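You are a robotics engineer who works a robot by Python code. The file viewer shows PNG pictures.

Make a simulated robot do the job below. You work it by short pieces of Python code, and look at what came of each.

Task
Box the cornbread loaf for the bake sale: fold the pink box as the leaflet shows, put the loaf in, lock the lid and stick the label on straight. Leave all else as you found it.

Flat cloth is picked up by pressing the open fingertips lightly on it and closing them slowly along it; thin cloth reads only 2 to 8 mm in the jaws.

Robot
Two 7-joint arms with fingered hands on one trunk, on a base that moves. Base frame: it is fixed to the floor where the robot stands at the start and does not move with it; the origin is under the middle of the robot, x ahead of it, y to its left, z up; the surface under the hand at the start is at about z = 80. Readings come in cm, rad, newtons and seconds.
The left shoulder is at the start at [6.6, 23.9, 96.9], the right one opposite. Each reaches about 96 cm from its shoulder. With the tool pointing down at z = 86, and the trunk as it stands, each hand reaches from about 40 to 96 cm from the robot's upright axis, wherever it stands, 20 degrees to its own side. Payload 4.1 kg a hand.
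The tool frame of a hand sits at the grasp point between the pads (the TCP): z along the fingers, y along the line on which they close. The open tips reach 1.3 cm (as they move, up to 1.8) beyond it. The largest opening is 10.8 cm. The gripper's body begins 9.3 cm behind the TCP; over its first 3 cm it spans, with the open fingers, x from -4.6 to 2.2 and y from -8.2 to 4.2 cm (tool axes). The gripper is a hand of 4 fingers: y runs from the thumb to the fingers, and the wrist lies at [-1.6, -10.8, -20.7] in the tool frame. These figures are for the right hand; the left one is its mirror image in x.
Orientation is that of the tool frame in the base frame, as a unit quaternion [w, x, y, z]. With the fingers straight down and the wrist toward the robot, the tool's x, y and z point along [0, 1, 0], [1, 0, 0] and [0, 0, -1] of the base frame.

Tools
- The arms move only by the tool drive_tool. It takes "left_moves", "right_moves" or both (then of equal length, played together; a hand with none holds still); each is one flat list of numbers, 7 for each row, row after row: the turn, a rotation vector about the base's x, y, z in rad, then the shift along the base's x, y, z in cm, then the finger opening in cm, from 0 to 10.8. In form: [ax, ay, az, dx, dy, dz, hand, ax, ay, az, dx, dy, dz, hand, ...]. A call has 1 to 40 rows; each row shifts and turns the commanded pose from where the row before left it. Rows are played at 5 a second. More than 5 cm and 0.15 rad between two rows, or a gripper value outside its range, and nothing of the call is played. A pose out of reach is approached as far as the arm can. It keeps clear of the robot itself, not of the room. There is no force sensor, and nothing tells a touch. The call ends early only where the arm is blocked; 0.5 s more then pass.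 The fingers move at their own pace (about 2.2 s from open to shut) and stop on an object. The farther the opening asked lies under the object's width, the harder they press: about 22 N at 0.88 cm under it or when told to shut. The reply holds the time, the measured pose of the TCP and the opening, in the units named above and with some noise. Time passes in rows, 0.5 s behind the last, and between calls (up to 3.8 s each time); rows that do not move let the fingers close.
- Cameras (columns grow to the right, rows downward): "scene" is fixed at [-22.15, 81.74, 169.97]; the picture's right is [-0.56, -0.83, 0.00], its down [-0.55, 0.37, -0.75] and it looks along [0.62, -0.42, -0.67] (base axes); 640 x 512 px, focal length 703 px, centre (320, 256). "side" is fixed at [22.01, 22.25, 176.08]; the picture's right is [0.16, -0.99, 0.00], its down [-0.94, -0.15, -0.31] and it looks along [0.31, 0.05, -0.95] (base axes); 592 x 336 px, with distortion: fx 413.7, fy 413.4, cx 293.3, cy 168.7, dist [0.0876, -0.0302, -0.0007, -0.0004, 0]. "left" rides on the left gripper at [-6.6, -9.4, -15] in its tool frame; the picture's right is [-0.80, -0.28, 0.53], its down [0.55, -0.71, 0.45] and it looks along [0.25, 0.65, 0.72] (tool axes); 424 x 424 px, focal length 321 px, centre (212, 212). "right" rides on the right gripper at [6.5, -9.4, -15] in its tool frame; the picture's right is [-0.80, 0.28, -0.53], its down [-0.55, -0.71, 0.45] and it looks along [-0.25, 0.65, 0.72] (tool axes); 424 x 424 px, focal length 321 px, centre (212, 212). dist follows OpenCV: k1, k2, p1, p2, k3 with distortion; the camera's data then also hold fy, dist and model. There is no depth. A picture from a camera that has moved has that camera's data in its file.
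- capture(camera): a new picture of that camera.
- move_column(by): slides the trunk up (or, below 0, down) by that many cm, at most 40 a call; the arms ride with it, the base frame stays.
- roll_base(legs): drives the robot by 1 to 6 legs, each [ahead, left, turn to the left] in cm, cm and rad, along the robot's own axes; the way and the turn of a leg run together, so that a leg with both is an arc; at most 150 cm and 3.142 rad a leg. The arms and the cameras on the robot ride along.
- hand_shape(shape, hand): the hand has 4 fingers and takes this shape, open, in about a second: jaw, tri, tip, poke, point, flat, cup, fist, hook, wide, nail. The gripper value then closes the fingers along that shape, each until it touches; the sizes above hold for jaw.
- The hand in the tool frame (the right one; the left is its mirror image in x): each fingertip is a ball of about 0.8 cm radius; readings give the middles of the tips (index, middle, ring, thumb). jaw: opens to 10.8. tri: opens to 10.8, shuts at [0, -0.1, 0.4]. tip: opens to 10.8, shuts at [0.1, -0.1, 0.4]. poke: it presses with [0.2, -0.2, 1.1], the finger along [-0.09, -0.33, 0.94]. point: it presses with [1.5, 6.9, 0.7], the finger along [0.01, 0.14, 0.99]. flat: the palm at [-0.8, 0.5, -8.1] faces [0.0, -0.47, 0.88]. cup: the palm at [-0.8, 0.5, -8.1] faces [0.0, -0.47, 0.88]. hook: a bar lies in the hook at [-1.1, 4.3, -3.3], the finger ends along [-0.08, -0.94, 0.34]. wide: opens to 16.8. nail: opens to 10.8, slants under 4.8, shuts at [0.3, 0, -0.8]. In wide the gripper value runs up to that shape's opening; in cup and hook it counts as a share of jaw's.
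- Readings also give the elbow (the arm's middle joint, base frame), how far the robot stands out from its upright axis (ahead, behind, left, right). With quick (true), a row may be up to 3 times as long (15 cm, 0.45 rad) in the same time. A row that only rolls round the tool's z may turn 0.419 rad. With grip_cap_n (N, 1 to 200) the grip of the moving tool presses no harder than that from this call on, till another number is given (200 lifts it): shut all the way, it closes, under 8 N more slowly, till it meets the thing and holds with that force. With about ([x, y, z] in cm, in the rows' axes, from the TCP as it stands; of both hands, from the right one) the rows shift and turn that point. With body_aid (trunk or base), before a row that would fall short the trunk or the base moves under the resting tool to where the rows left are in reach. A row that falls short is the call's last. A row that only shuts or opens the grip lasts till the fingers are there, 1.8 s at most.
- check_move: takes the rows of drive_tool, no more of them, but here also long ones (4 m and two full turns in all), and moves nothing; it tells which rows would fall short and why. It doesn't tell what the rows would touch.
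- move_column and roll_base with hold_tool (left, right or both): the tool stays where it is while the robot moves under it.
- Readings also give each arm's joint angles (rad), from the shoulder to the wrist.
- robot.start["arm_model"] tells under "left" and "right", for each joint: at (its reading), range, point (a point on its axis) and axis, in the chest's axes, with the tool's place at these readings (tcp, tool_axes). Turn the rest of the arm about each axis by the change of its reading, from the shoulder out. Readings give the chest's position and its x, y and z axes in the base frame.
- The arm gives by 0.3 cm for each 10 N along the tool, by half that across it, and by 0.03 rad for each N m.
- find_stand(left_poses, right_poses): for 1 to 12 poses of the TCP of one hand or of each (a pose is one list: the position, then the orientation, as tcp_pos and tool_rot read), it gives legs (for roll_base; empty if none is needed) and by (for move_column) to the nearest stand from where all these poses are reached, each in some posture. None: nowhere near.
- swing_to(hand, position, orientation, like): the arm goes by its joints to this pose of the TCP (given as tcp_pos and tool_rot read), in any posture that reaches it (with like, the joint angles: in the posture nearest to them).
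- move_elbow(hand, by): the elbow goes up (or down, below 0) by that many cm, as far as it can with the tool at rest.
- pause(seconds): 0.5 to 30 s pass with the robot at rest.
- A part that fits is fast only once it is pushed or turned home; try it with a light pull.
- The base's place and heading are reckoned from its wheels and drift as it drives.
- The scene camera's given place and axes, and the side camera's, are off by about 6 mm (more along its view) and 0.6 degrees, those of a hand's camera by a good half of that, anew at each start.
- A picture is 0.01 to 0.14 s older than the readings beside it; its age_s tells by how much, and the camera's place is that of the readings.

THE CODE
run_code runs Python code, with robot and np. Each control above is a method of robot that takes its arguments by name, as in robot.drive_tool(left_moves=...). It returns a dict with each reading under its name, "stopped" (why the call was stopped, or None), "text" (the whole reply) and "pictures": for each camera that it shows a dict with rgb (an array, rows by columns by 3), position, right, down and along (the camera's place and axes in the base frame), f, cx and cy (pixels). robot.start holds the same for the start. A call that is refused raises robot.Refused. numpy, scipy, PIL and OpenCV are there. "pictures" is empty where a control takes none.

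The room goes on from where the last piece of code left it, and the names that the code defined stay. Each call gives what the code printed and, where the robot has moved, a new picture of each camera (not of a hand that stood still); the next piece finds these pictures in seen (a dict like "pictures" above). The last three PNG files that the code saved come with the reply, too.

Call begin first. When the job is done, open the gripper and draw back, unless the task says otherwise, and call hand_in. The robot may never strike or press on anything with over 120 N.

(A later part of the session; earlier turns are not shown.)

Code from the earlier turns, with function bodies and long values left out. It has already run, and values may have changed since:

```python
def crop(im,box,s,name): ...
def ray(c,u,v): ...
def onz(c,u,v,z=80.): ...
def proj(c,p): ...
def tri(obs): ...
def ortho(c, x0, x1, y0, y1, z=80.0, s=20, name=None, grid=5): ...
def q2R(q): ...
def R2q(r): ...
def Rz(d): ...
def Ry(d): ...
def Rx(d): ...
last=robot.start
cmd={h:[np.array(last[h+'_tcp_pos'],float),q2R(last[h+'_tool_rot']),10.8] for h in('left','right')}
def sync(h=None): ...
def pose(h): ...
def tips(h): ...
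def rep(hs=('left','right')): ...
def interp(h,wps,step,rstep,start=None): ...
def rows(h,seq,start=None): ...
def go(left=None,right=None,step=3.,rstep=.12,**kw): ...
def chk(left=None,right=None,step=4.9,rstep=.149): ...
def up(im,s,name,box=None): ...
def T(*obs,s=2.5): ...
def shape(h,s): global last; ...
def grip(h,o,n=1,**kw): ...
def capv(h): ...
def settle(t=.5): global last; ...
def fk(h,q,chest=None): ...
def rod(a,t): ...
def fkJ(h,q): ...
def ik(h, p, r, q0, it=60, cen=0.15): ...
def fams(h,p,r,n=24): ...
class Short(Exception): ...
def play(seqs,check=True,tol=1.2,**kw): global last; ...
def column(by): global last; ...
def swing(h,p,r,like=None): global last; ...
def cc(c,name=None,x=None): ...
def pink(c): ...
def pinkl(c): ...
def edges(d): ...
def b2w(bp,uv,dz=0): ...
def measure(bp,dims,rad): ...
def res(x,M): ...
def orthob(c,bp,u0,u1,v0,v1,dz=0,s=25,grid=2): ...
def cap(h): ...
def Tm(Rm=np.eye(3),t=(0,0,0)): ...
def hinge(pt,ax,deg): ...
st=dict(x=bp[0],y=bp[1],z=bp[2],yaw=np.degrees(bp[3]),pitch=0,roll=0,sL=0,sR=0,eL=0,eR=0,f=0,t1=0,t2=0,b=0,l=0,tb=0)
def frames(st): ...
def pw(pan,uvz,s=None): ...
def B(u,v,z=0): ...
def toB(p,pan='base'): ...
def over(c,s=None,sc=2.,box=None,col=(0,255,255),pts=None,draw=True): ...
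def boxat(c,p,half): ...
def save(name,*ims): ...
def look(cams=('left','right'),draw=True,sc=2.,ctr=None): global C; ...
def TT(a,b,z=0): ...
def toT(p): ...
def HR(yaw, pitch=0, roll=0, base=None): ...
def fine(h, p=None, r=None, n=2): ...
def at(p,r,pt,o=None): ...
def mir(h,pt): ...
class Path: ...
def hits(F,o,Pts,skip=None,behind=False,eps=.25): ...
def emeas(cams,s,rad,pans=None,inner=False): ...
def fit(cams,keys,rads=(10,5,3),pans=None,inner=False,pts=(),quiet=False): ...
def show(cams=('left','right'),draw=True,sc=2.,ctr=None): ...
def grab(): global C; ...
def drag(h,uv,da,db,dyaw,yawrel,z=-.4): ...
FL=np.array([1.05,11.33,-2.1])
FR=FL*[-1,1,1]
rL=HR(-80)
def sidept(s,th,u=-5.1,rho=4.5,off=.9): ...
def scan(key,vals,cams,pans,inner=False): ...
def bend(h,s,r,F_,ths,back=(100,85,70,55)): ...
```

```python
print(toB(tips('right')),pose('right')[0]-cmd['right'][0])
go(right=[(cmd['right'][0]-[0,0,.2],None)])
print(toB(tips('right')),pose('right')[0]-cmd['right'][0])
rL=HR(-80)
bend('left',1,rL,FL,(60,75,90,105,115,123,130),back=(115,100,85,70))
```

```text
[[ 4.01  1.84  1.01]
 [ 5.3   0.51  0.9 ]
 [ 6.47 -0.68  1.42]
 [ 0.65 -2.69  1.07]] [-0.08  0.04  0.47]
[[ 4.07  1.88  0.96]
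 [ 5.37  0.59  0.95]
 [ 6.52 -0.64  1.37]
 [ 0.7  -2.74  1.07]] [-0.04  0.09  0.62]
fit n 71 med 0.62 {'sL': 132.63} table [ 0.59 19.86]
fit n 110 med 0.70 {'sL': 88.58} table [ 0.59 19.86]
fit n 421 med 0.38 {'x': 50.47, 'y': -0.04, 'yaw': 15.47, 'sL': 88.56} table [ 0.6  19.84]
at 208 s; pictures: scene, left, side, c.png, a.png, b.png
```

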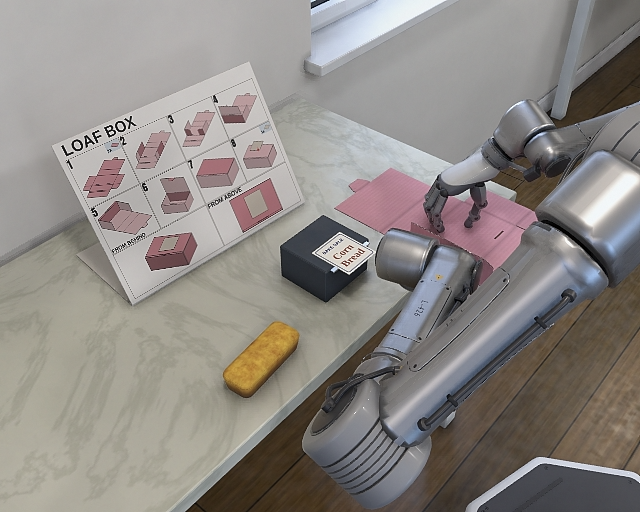

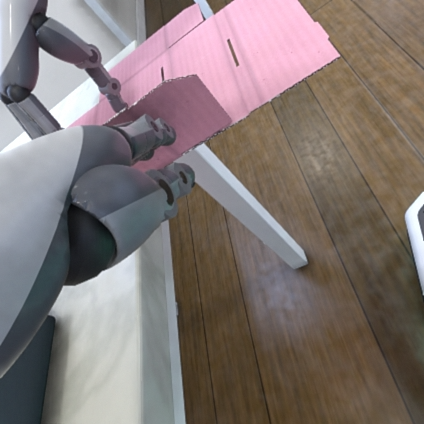

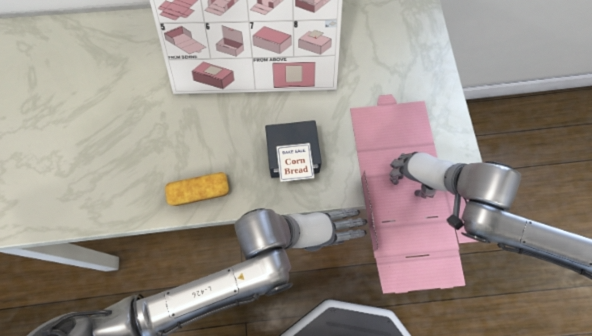

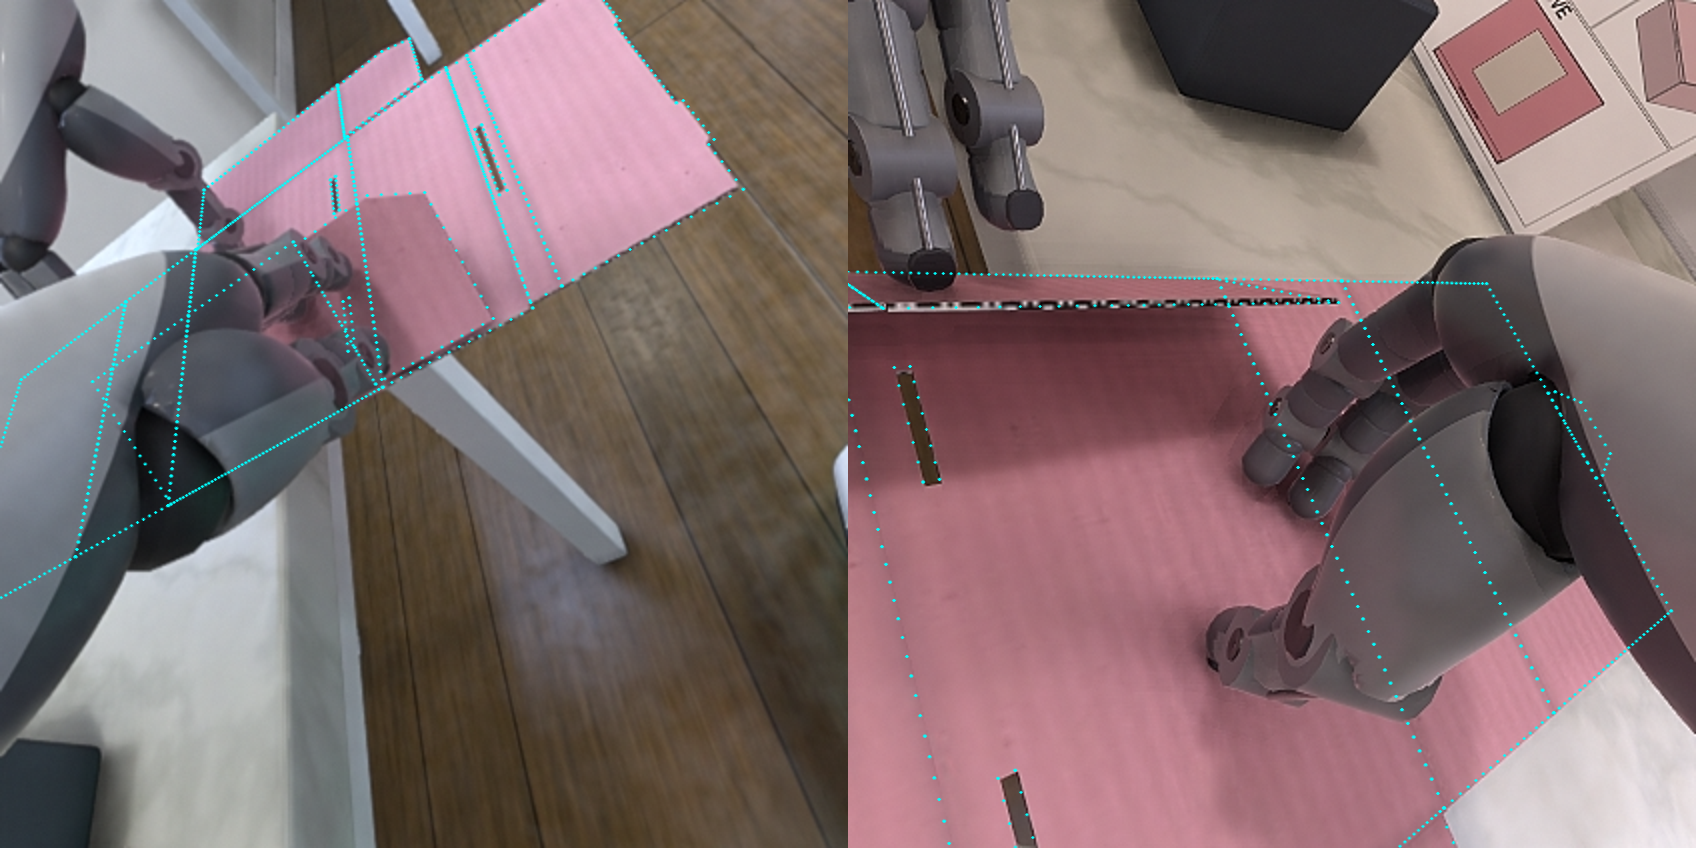

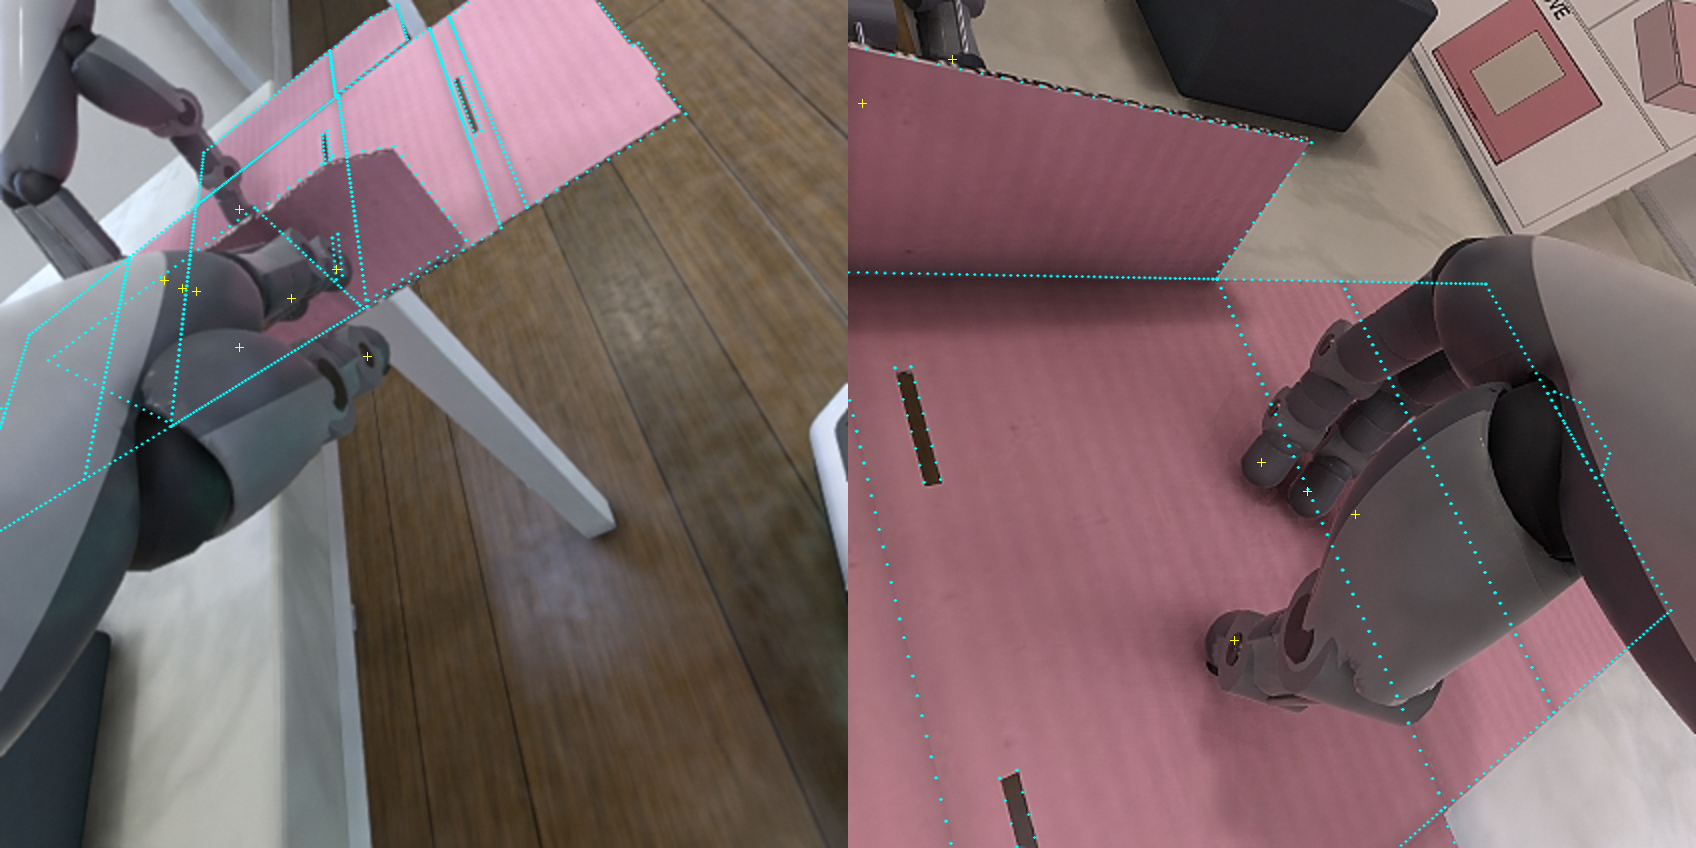

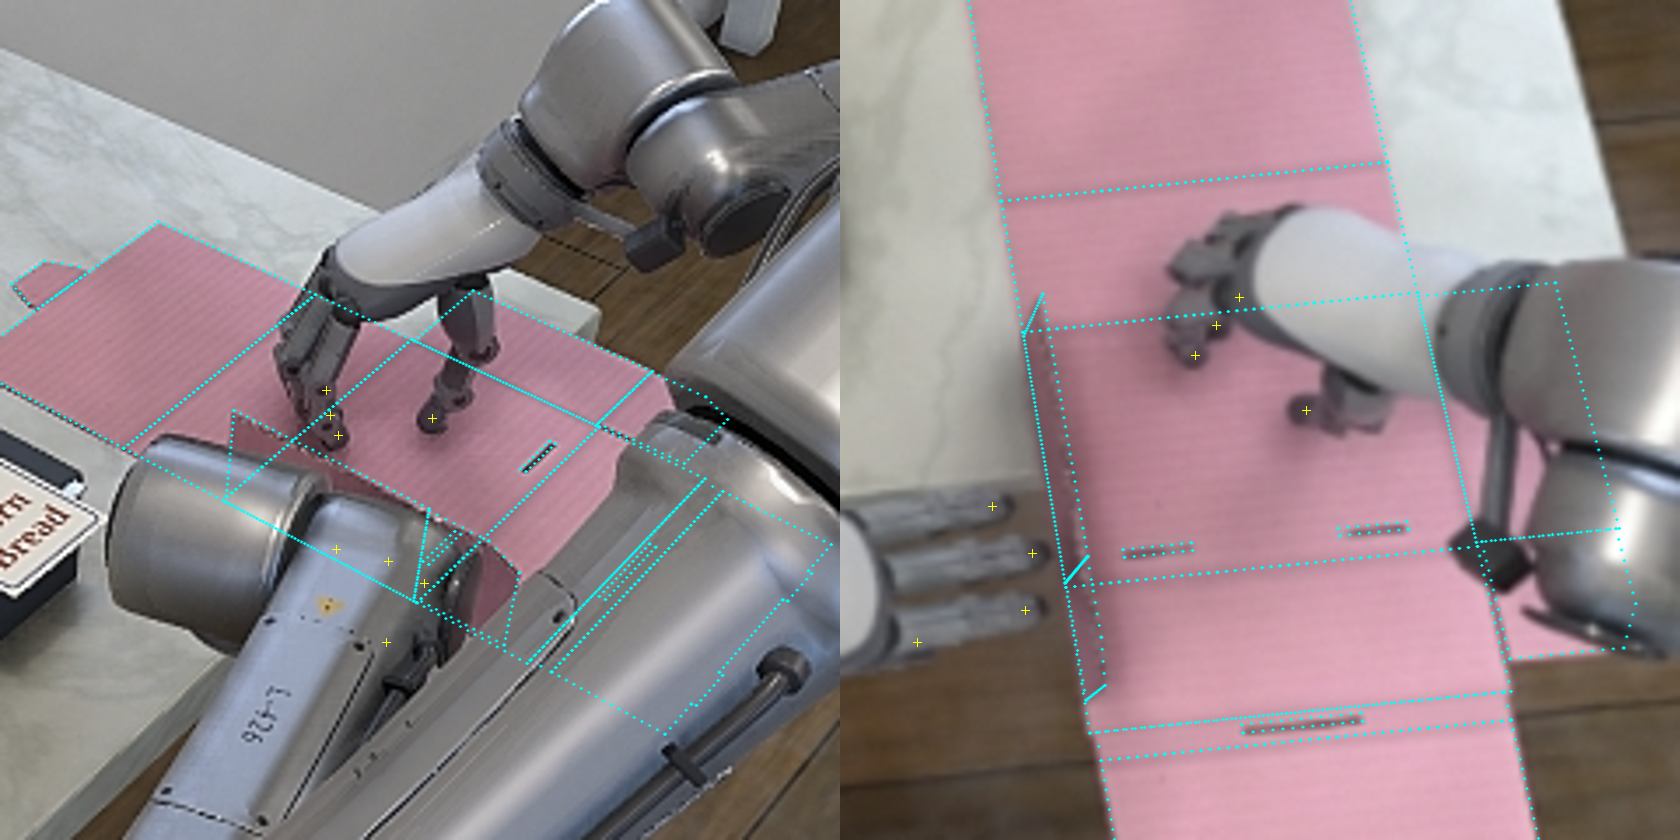

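```python
go(left=[at(B(-5.1,17,5),rL,FL),at(B(-5.1,19,14),rL,FL)])
shape('left','jaw'); grip('left',4)
go(right=[(cmd['right'][0]+[0,0,2],None)],step=.5)
go(right=[(cmd['right'][0]+[0,0,9],None),(B(-3,-30,12),HR(70))])
grab(); fit(list(C.values()),['x','y','yaw','sL','eL','f'],(5,3))
shape('right','flat')
rL=HR(-45); rR=HR(80)
go(left=[(B(0,12,14),rL),(B(2.5,1,12),rL),(B(2.5,1,3),rL)]); fine('left')
go(left=[(B(2.5,1,.78),rL)],step=.5); print(toB(tips('left')),pose('left')[0]-cmd['left'][0])
go(right=[at(B(-5.1,-21,3),rR,FR)]); fine('right'); print(toB(tips('right')),last['right_fingertips'])
grab(); fit(list(C.values()),['x','y','yaw'],(5,3)); show(); rep()
```

```text
fit n 569 med 0.38 {'x': 50.31, 'y': 0.05, 'yaw': 15.38, 'sL': 79.72, 'eL': -2.09, 'f': -0.73} table [ 0.47 19.98]
[[ 3.42 -1.53  0.92]
 [ 4.77 -0.27  0.91]
 [ 5.97  0.87  1.34]
 [ 0.12  3.12  1.05]] [-0.4  -0.16  0.54]
[[ -7.77 -21.24   3.51]
 [ -5.16 -20.57   3.03]
 [ -3.01 -21.88   3.39]
 [ -8.67 -26.15   3.75]] [[1.28, 10.39, -2.67], [-1.18, 11.49, -2.19], [-3.52, 10.55, -2.55], [1.35, 5.4, -2.9]]
fit n 459 med 0.23 {'x': 50.29, 'y': -0.08, 'yaw': 15.42} table [ 0.43 19.85]
left pos [52.2   1.55 81.42] err [-0.25 -0.13  0.47] rerr [-0.16  0.04 -0.02] open 3.83 j [ 1.08  0.66 -1.86  1.93  0.14 -0.95  1.65]
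right pos [ 50.78 -32.7   81.03] err [-0.2   0.23 -0.04] rerr [-0.11 -0.01  0.47] open 0.0 j [ 0.7   1.18 -1.16  1.72  1.92 -0.88 -1.32]
at 229 s; pictures: scene, right, left, side, a.png, b.png
```

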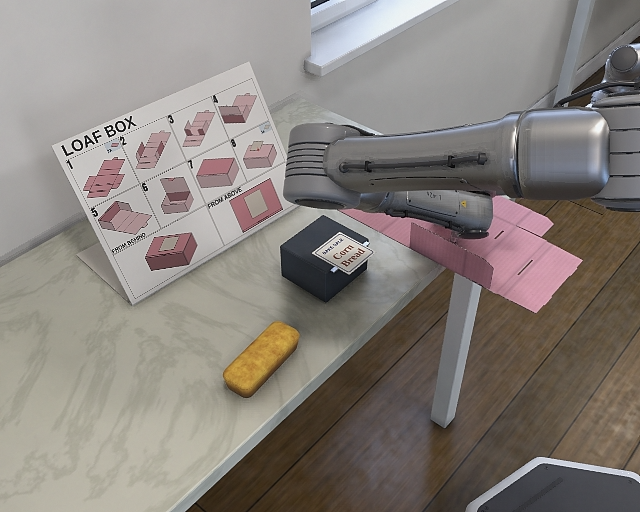

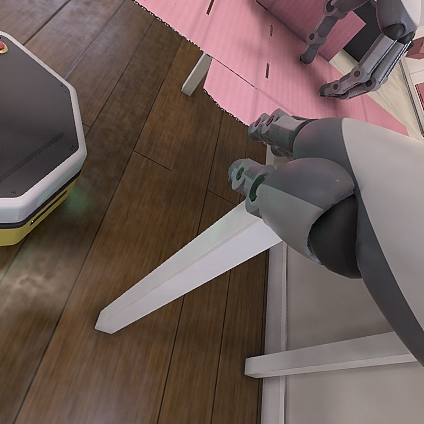

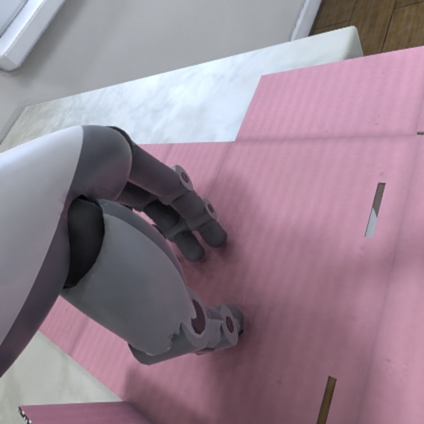

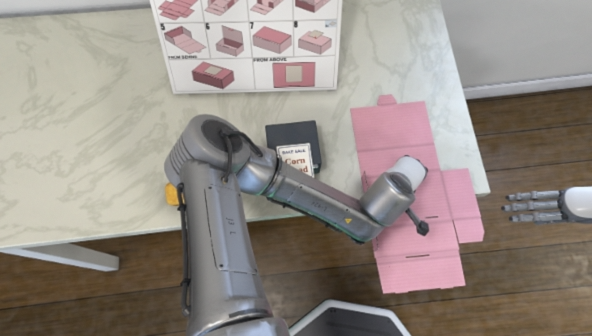

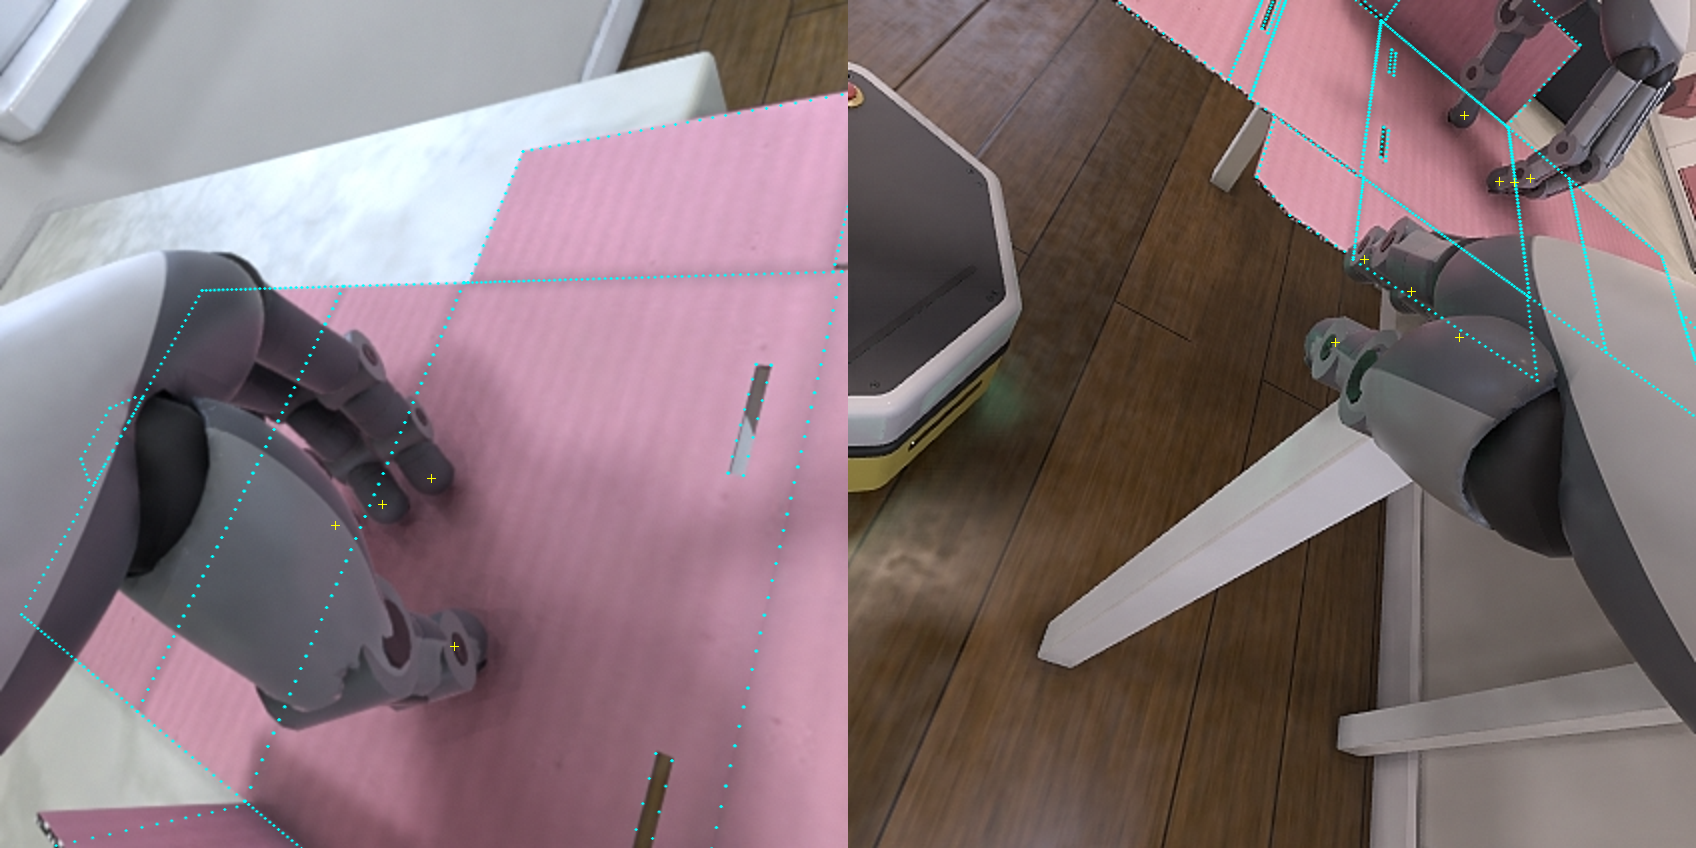

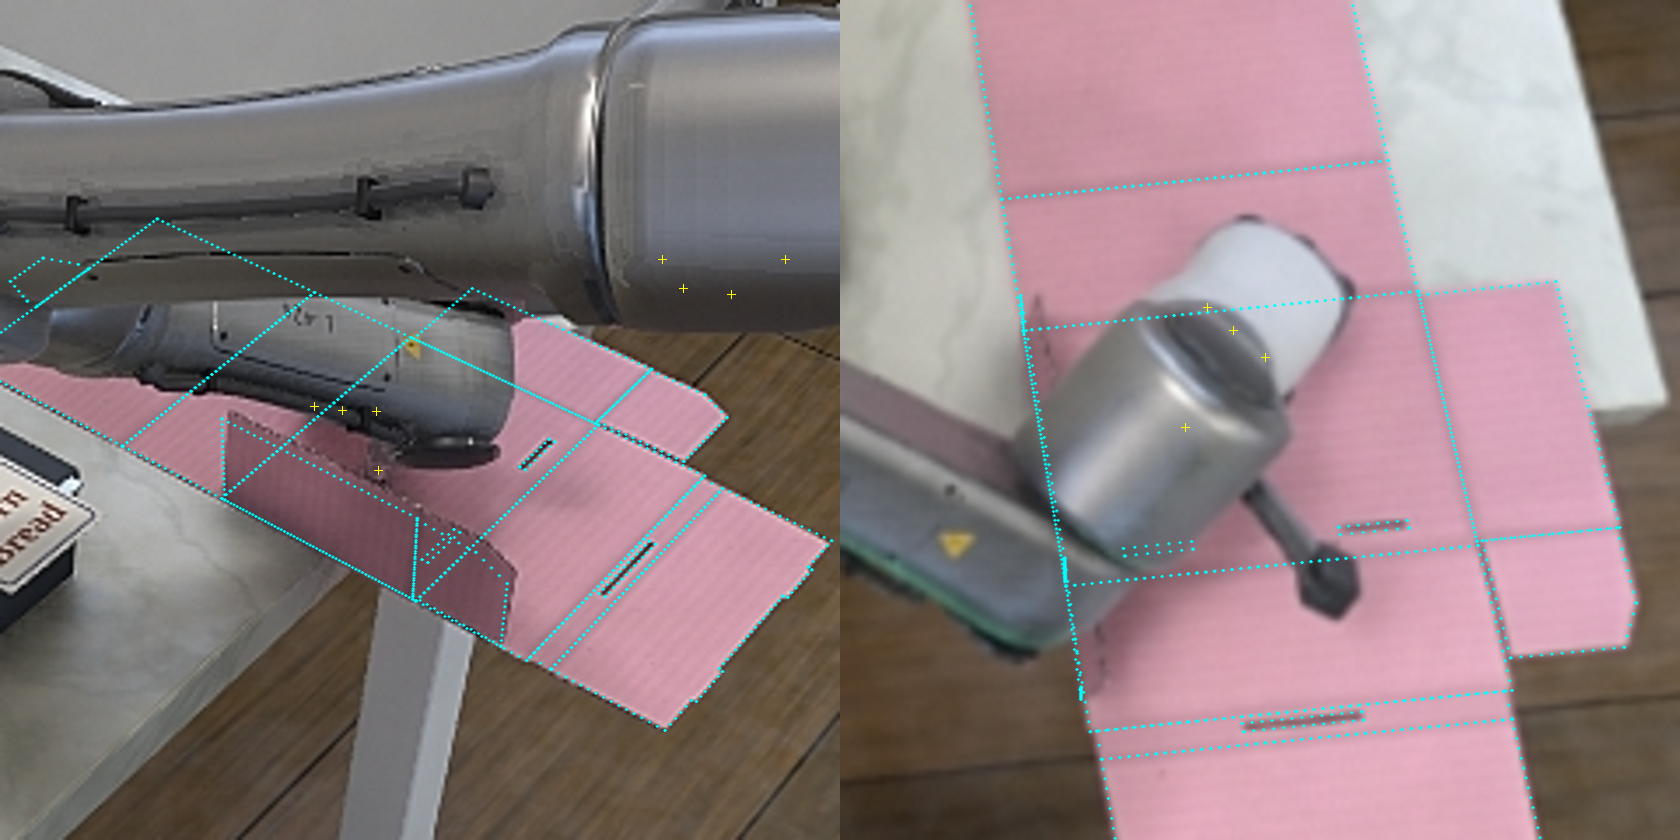

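```python
st['sL']=87; st['eL']=0; fit(list(C.values()),['sL'],(4,3),pans=['sideL','earL'],inner=True)
rR=HR(80)
go(right=[at(B(-5.1,-19,-3.3),rR,FR),at(B(-5.1,-14.0,-3.3),rR,FR)],step=1.5); print(toB(tips('right')))
bend('right',-1,rR,FR,(0,15,30,45,60,75,90,105,115,122,127),back=(115,100,85,68))
```

```text
fit n 118 med 0.58 {'sL': 87.8} table [ 0.43 19.85]
[[ -7.61 -14.11  -2.78]
 [ -5.   -13.44  -3.26]
 [ -2.85 -14.76  -2.9 ]
 [ -8.52 -19.01  -2.53]]
fit n 79 med 0.63 {'sR': 130.93} table [ 0.43 19.85]
fit n 157 med 0.68 {'sR': 86.9} table [ 0.43 19.85]
fit n 474 med 0.26 {'x': 50.32, 'y': -0.1, 'yaw': 15.4, 'sR': 87.12} table [ 0.45 19.83]
at 239 s; pictures: scene, right, side, c.png, a.png, b.png
```

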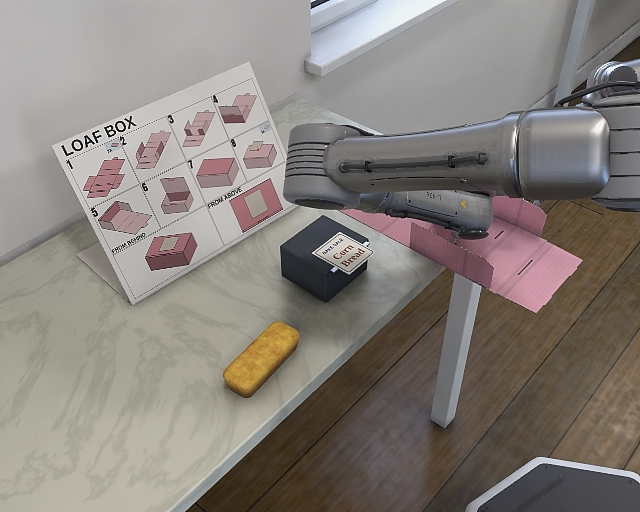

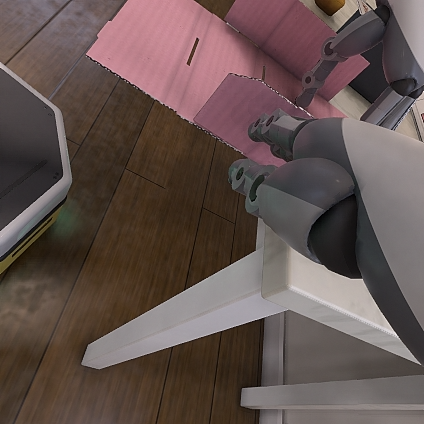

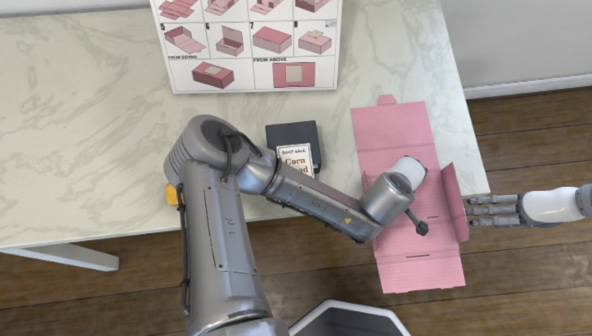

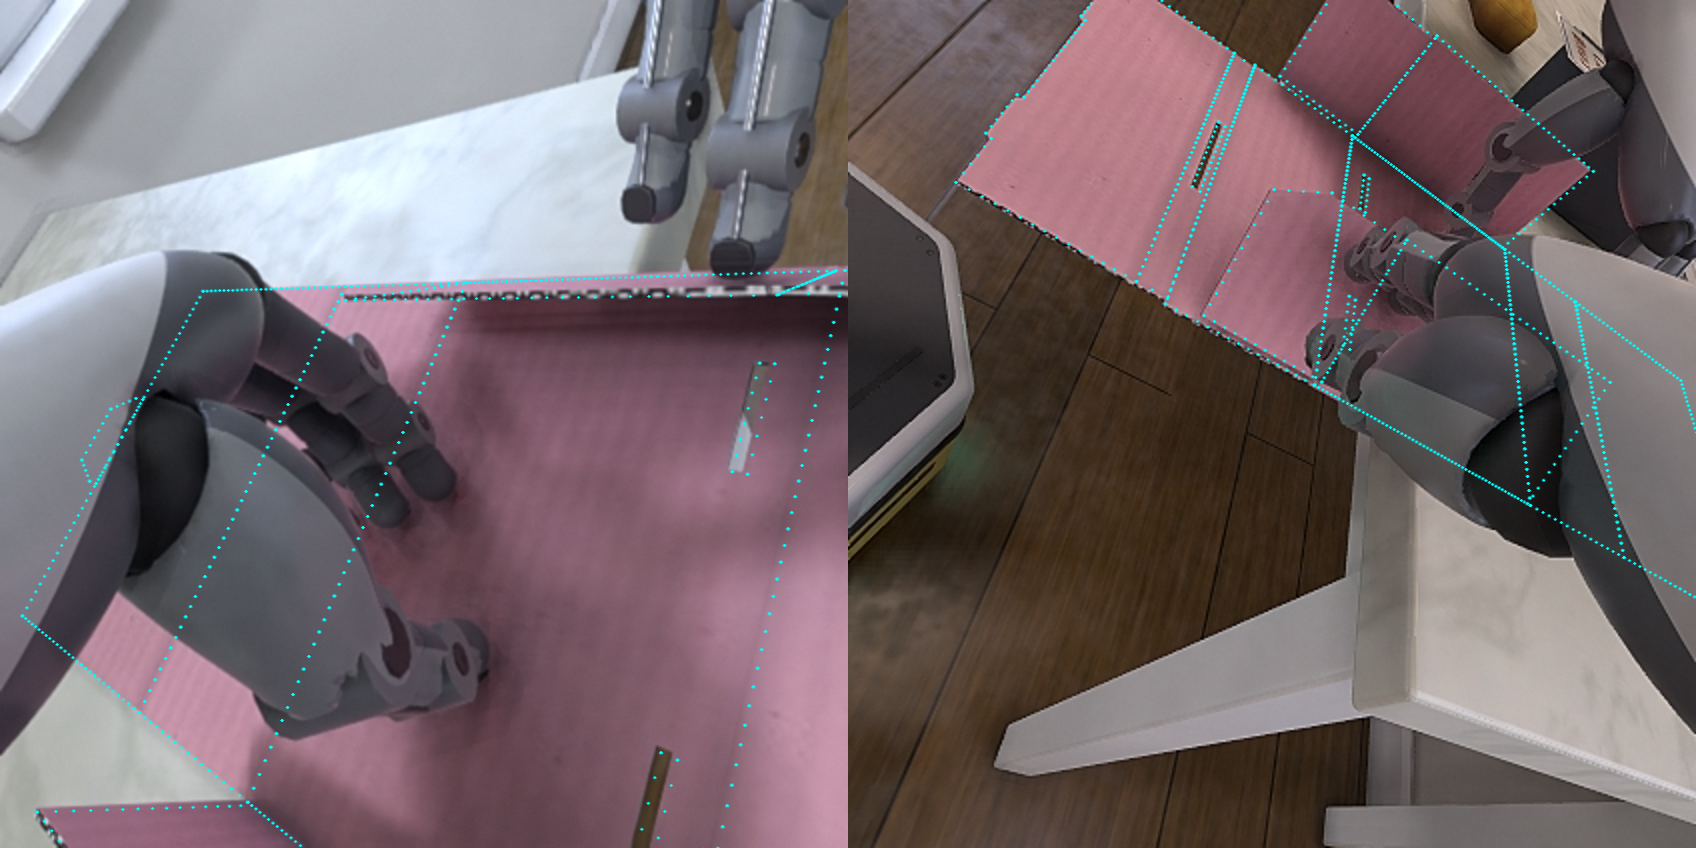

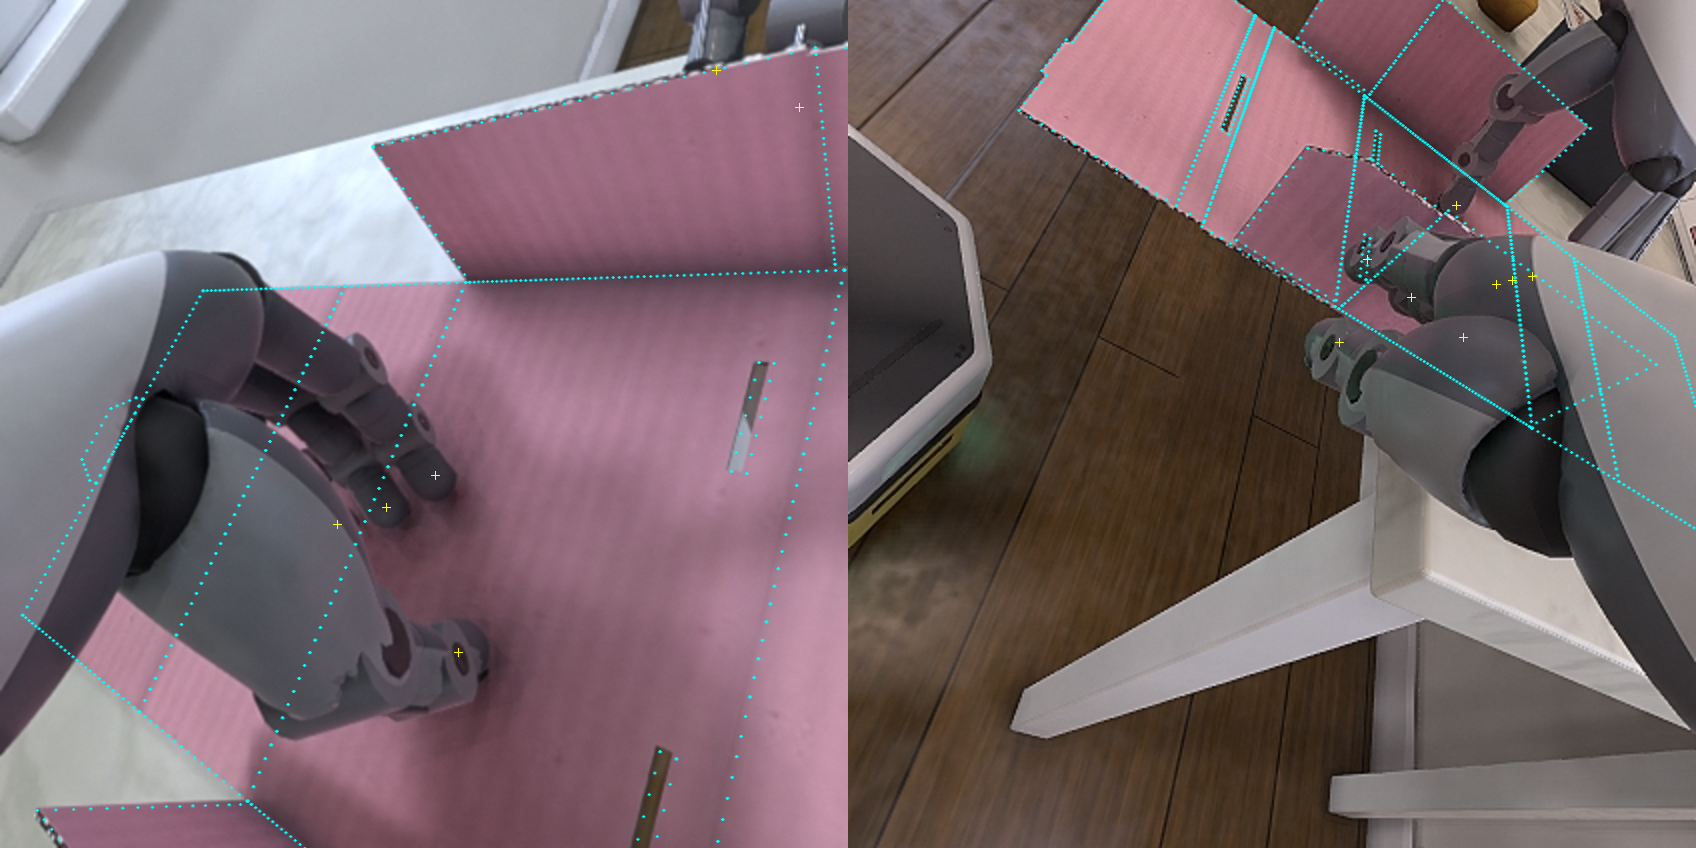

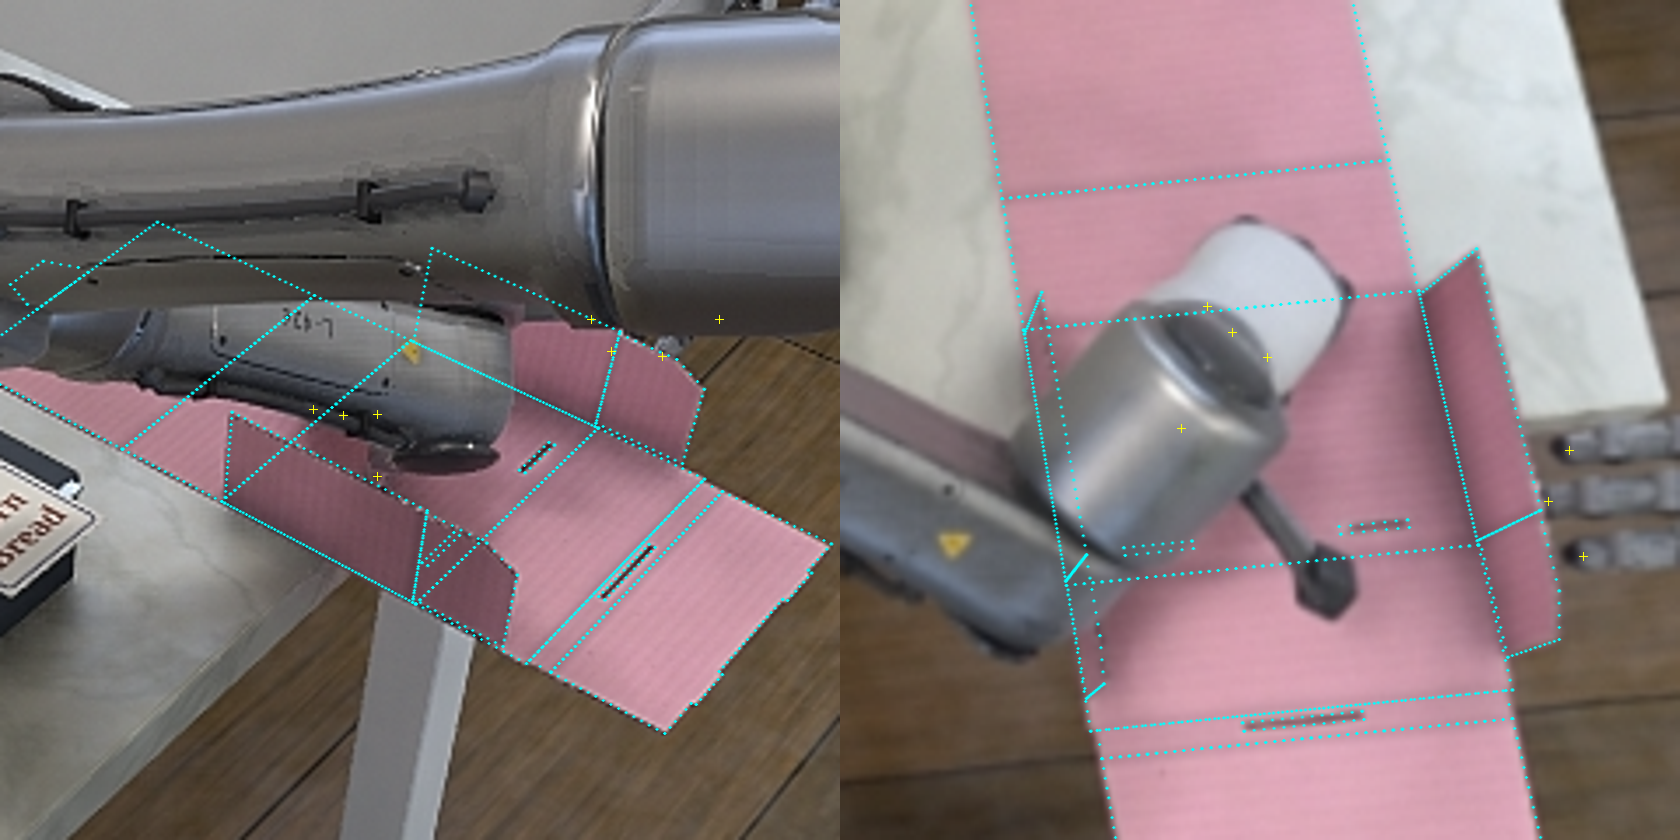

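```python
go(right=[at(B(-6,-17,6),rR,FR)])
shape('right','point'); grip('right',0.0); PR=np.array(last['right_fingertips'][0]); print(PR)
def earpt(s,e,rho=4.0,z=1.7,off=.95):
    t=np.radians(e); return B(-6-rho*np.cos(t)-off*np.sin(t), s*(9.6-rho*np.sin(t)+off*np.cos(t)), z)
def earw(s,e,PT_): return at(earpt(s,e),HR(-s*(70-70*max(e,0)/130),15),PT_)
go(right=[at(B(-10,-15,6),HR(70,15),PR),earw(-1,-25,PR)]); fine('right')
go(right=[earw(-1,e,PR) for e in(-10,0,15,30,45,60,75)],step=.7,rstep=.1)
st['eR']=75; grab(); fit(list(C.values()),['eR','sR'],(8,4),pans=['sideR','earR'],inner=True); show(); rep()
```

```text
[1.52 6.86 0.  ]
fit n 114 med 0.58 {'eR': 79.99, 'sR': 87.78} table [ 0.45 19.83]
left pos [52.25  1.55 81.43] err [-0.2  -0.13  0.48] rerr [-0.31  0.08 -0.02] open 3.91 j [ 1.08  0.66 -1.86  1.92  0.14 -0.94  1.65]
right pos [ 40.64 -13.77  80.1 ] err [ 0.   -0.03  0.01] rerr [-0.3   0.3  -0.45] open 0.0 j [-0.15  0.69 -0.75  2.2   0.24 -0.69  0.17]
at 247 s; pictures: scene, right, side, a.png, b.png
```

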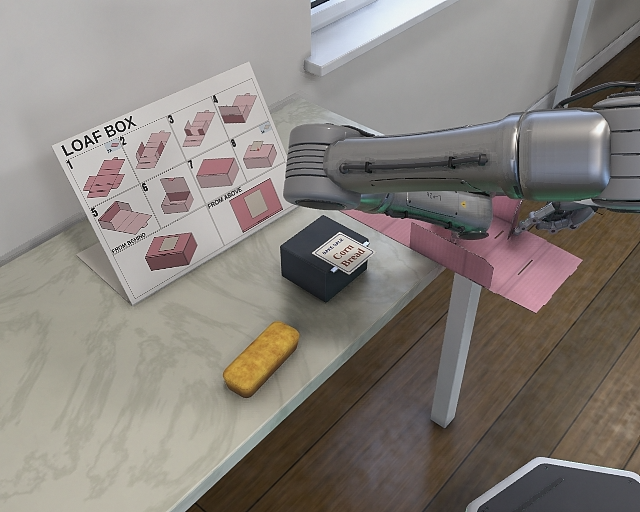

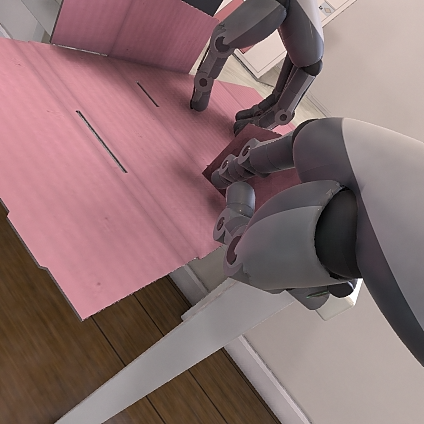

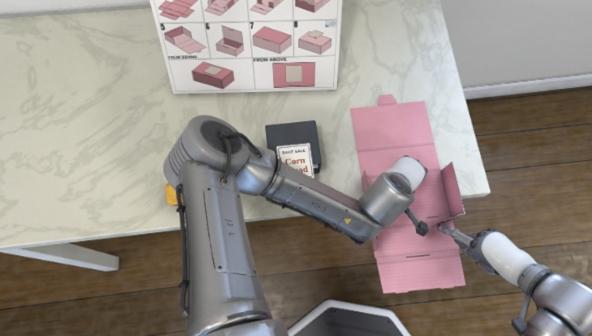

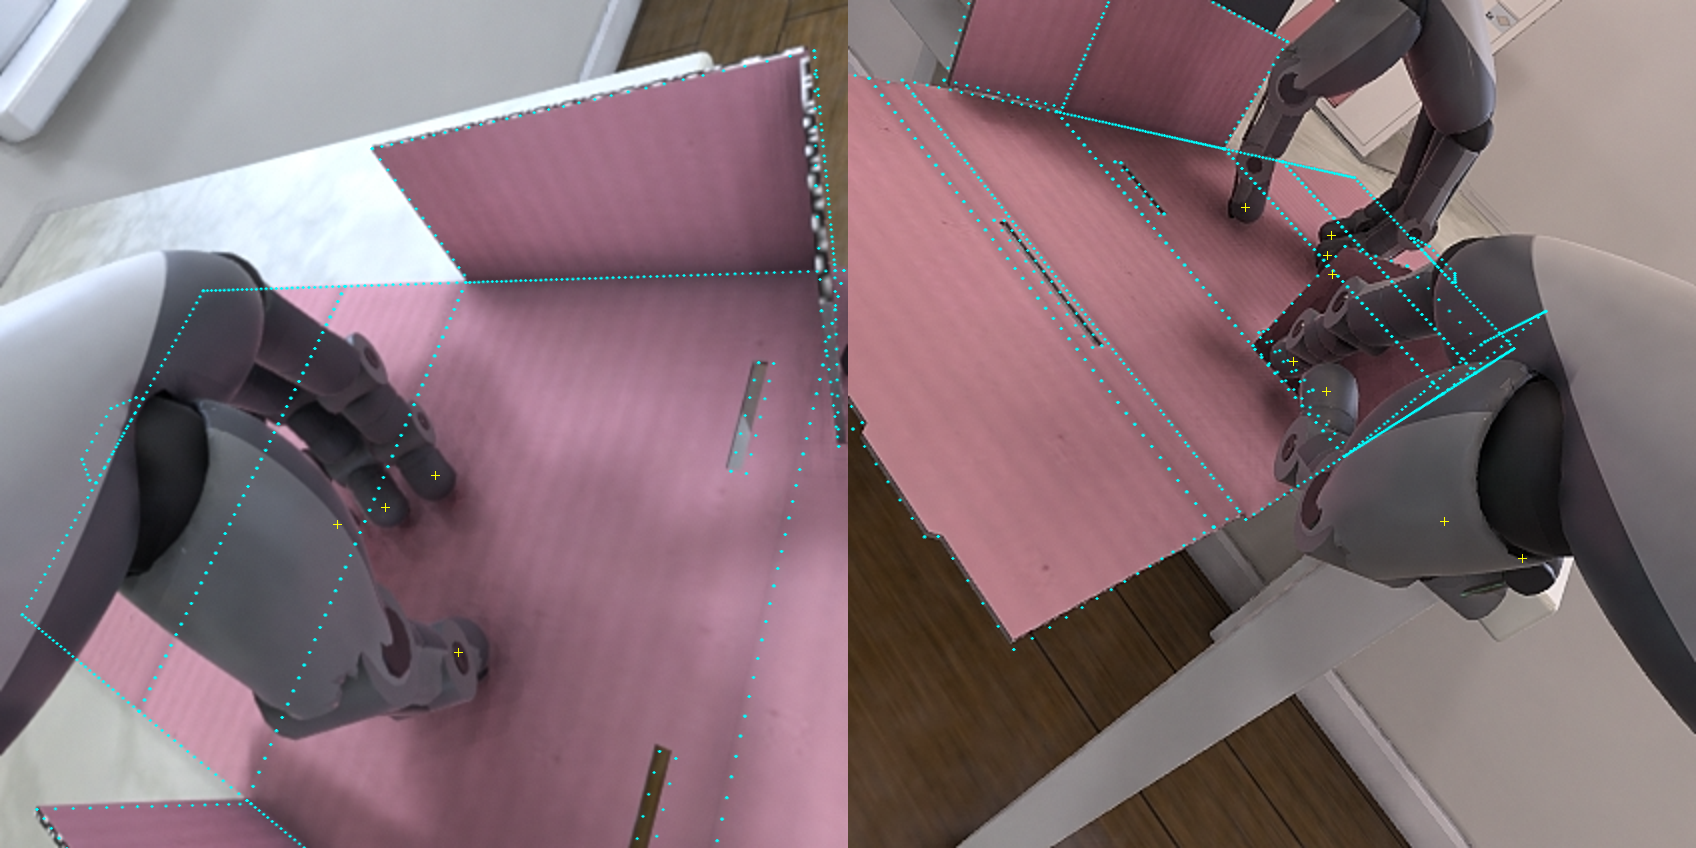

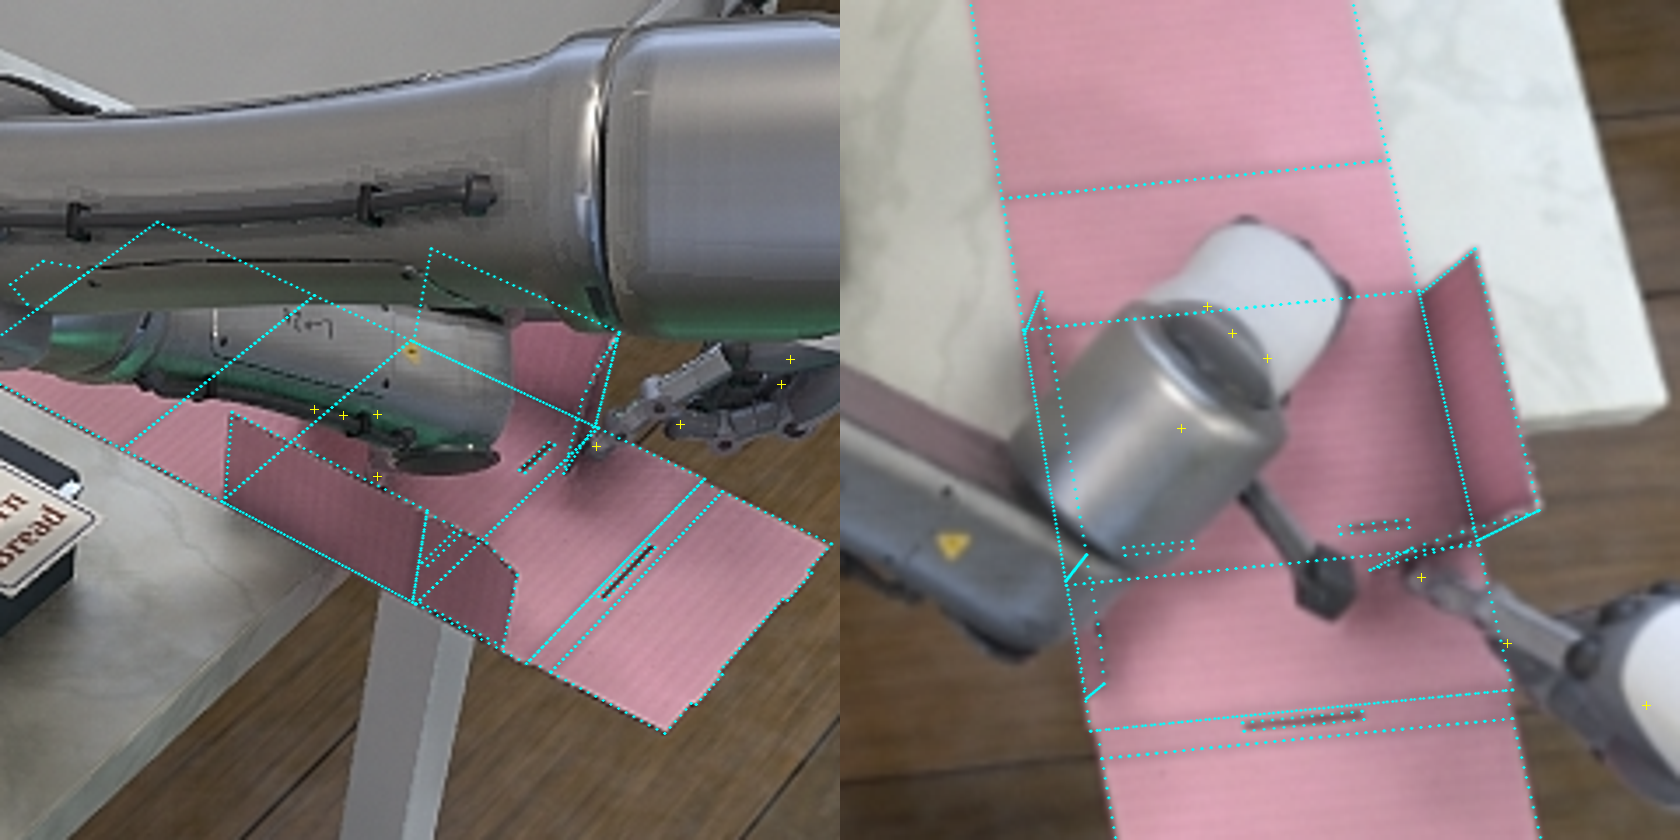

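```python
go(right=[earw(-1,e,PR) for e in(90,105,115,124)],step=.7,rstep=.1)
st['eR']=128; grab(); fit(list(C.values()),['eR','sR'],(8,4),pans=['sideR','earR'],inner=True); save('c.png',over(C['left']),over(C['right']))
go(right=[earw(-1,e,PR) for e in(110,95,80,60)],step=.7,rstep=.1)
st['eR']=85;st['sR']=87; grab(); fit(list(C.values()),['eR','sR'],(10,6,4),pans=['sideR','earR'],inner=True); show(); rep()
```

```text
fit n 96 med 0.41 {'eR': 128.63, 'sR': 82.46} table [ 0.45 19.83]
fit n 135 med 0.78 {'eR': 83.38, 'sR': 81.79} table [ 0.45 19.83]
left pos [52.27  1.53 81.42] err [-0.18 -0.15  0.47] rerr [-0.31  0.08 -0.12] open 3.93 j [ 1.08  0.66 -1.86  1.92  0.14 -0.94  1.65]
right pos [ 40.92 -15.07  80.27] err [ 0.11 -0.05  0.18] rerr [-0.29  0.15 -0.12] open 0.0 j [-0.05  0.84 -0.82  2.19  0.43 -0.59  0.07]
at 252 s; pictures: scene, right, side, c.png, a.png, b.png
```

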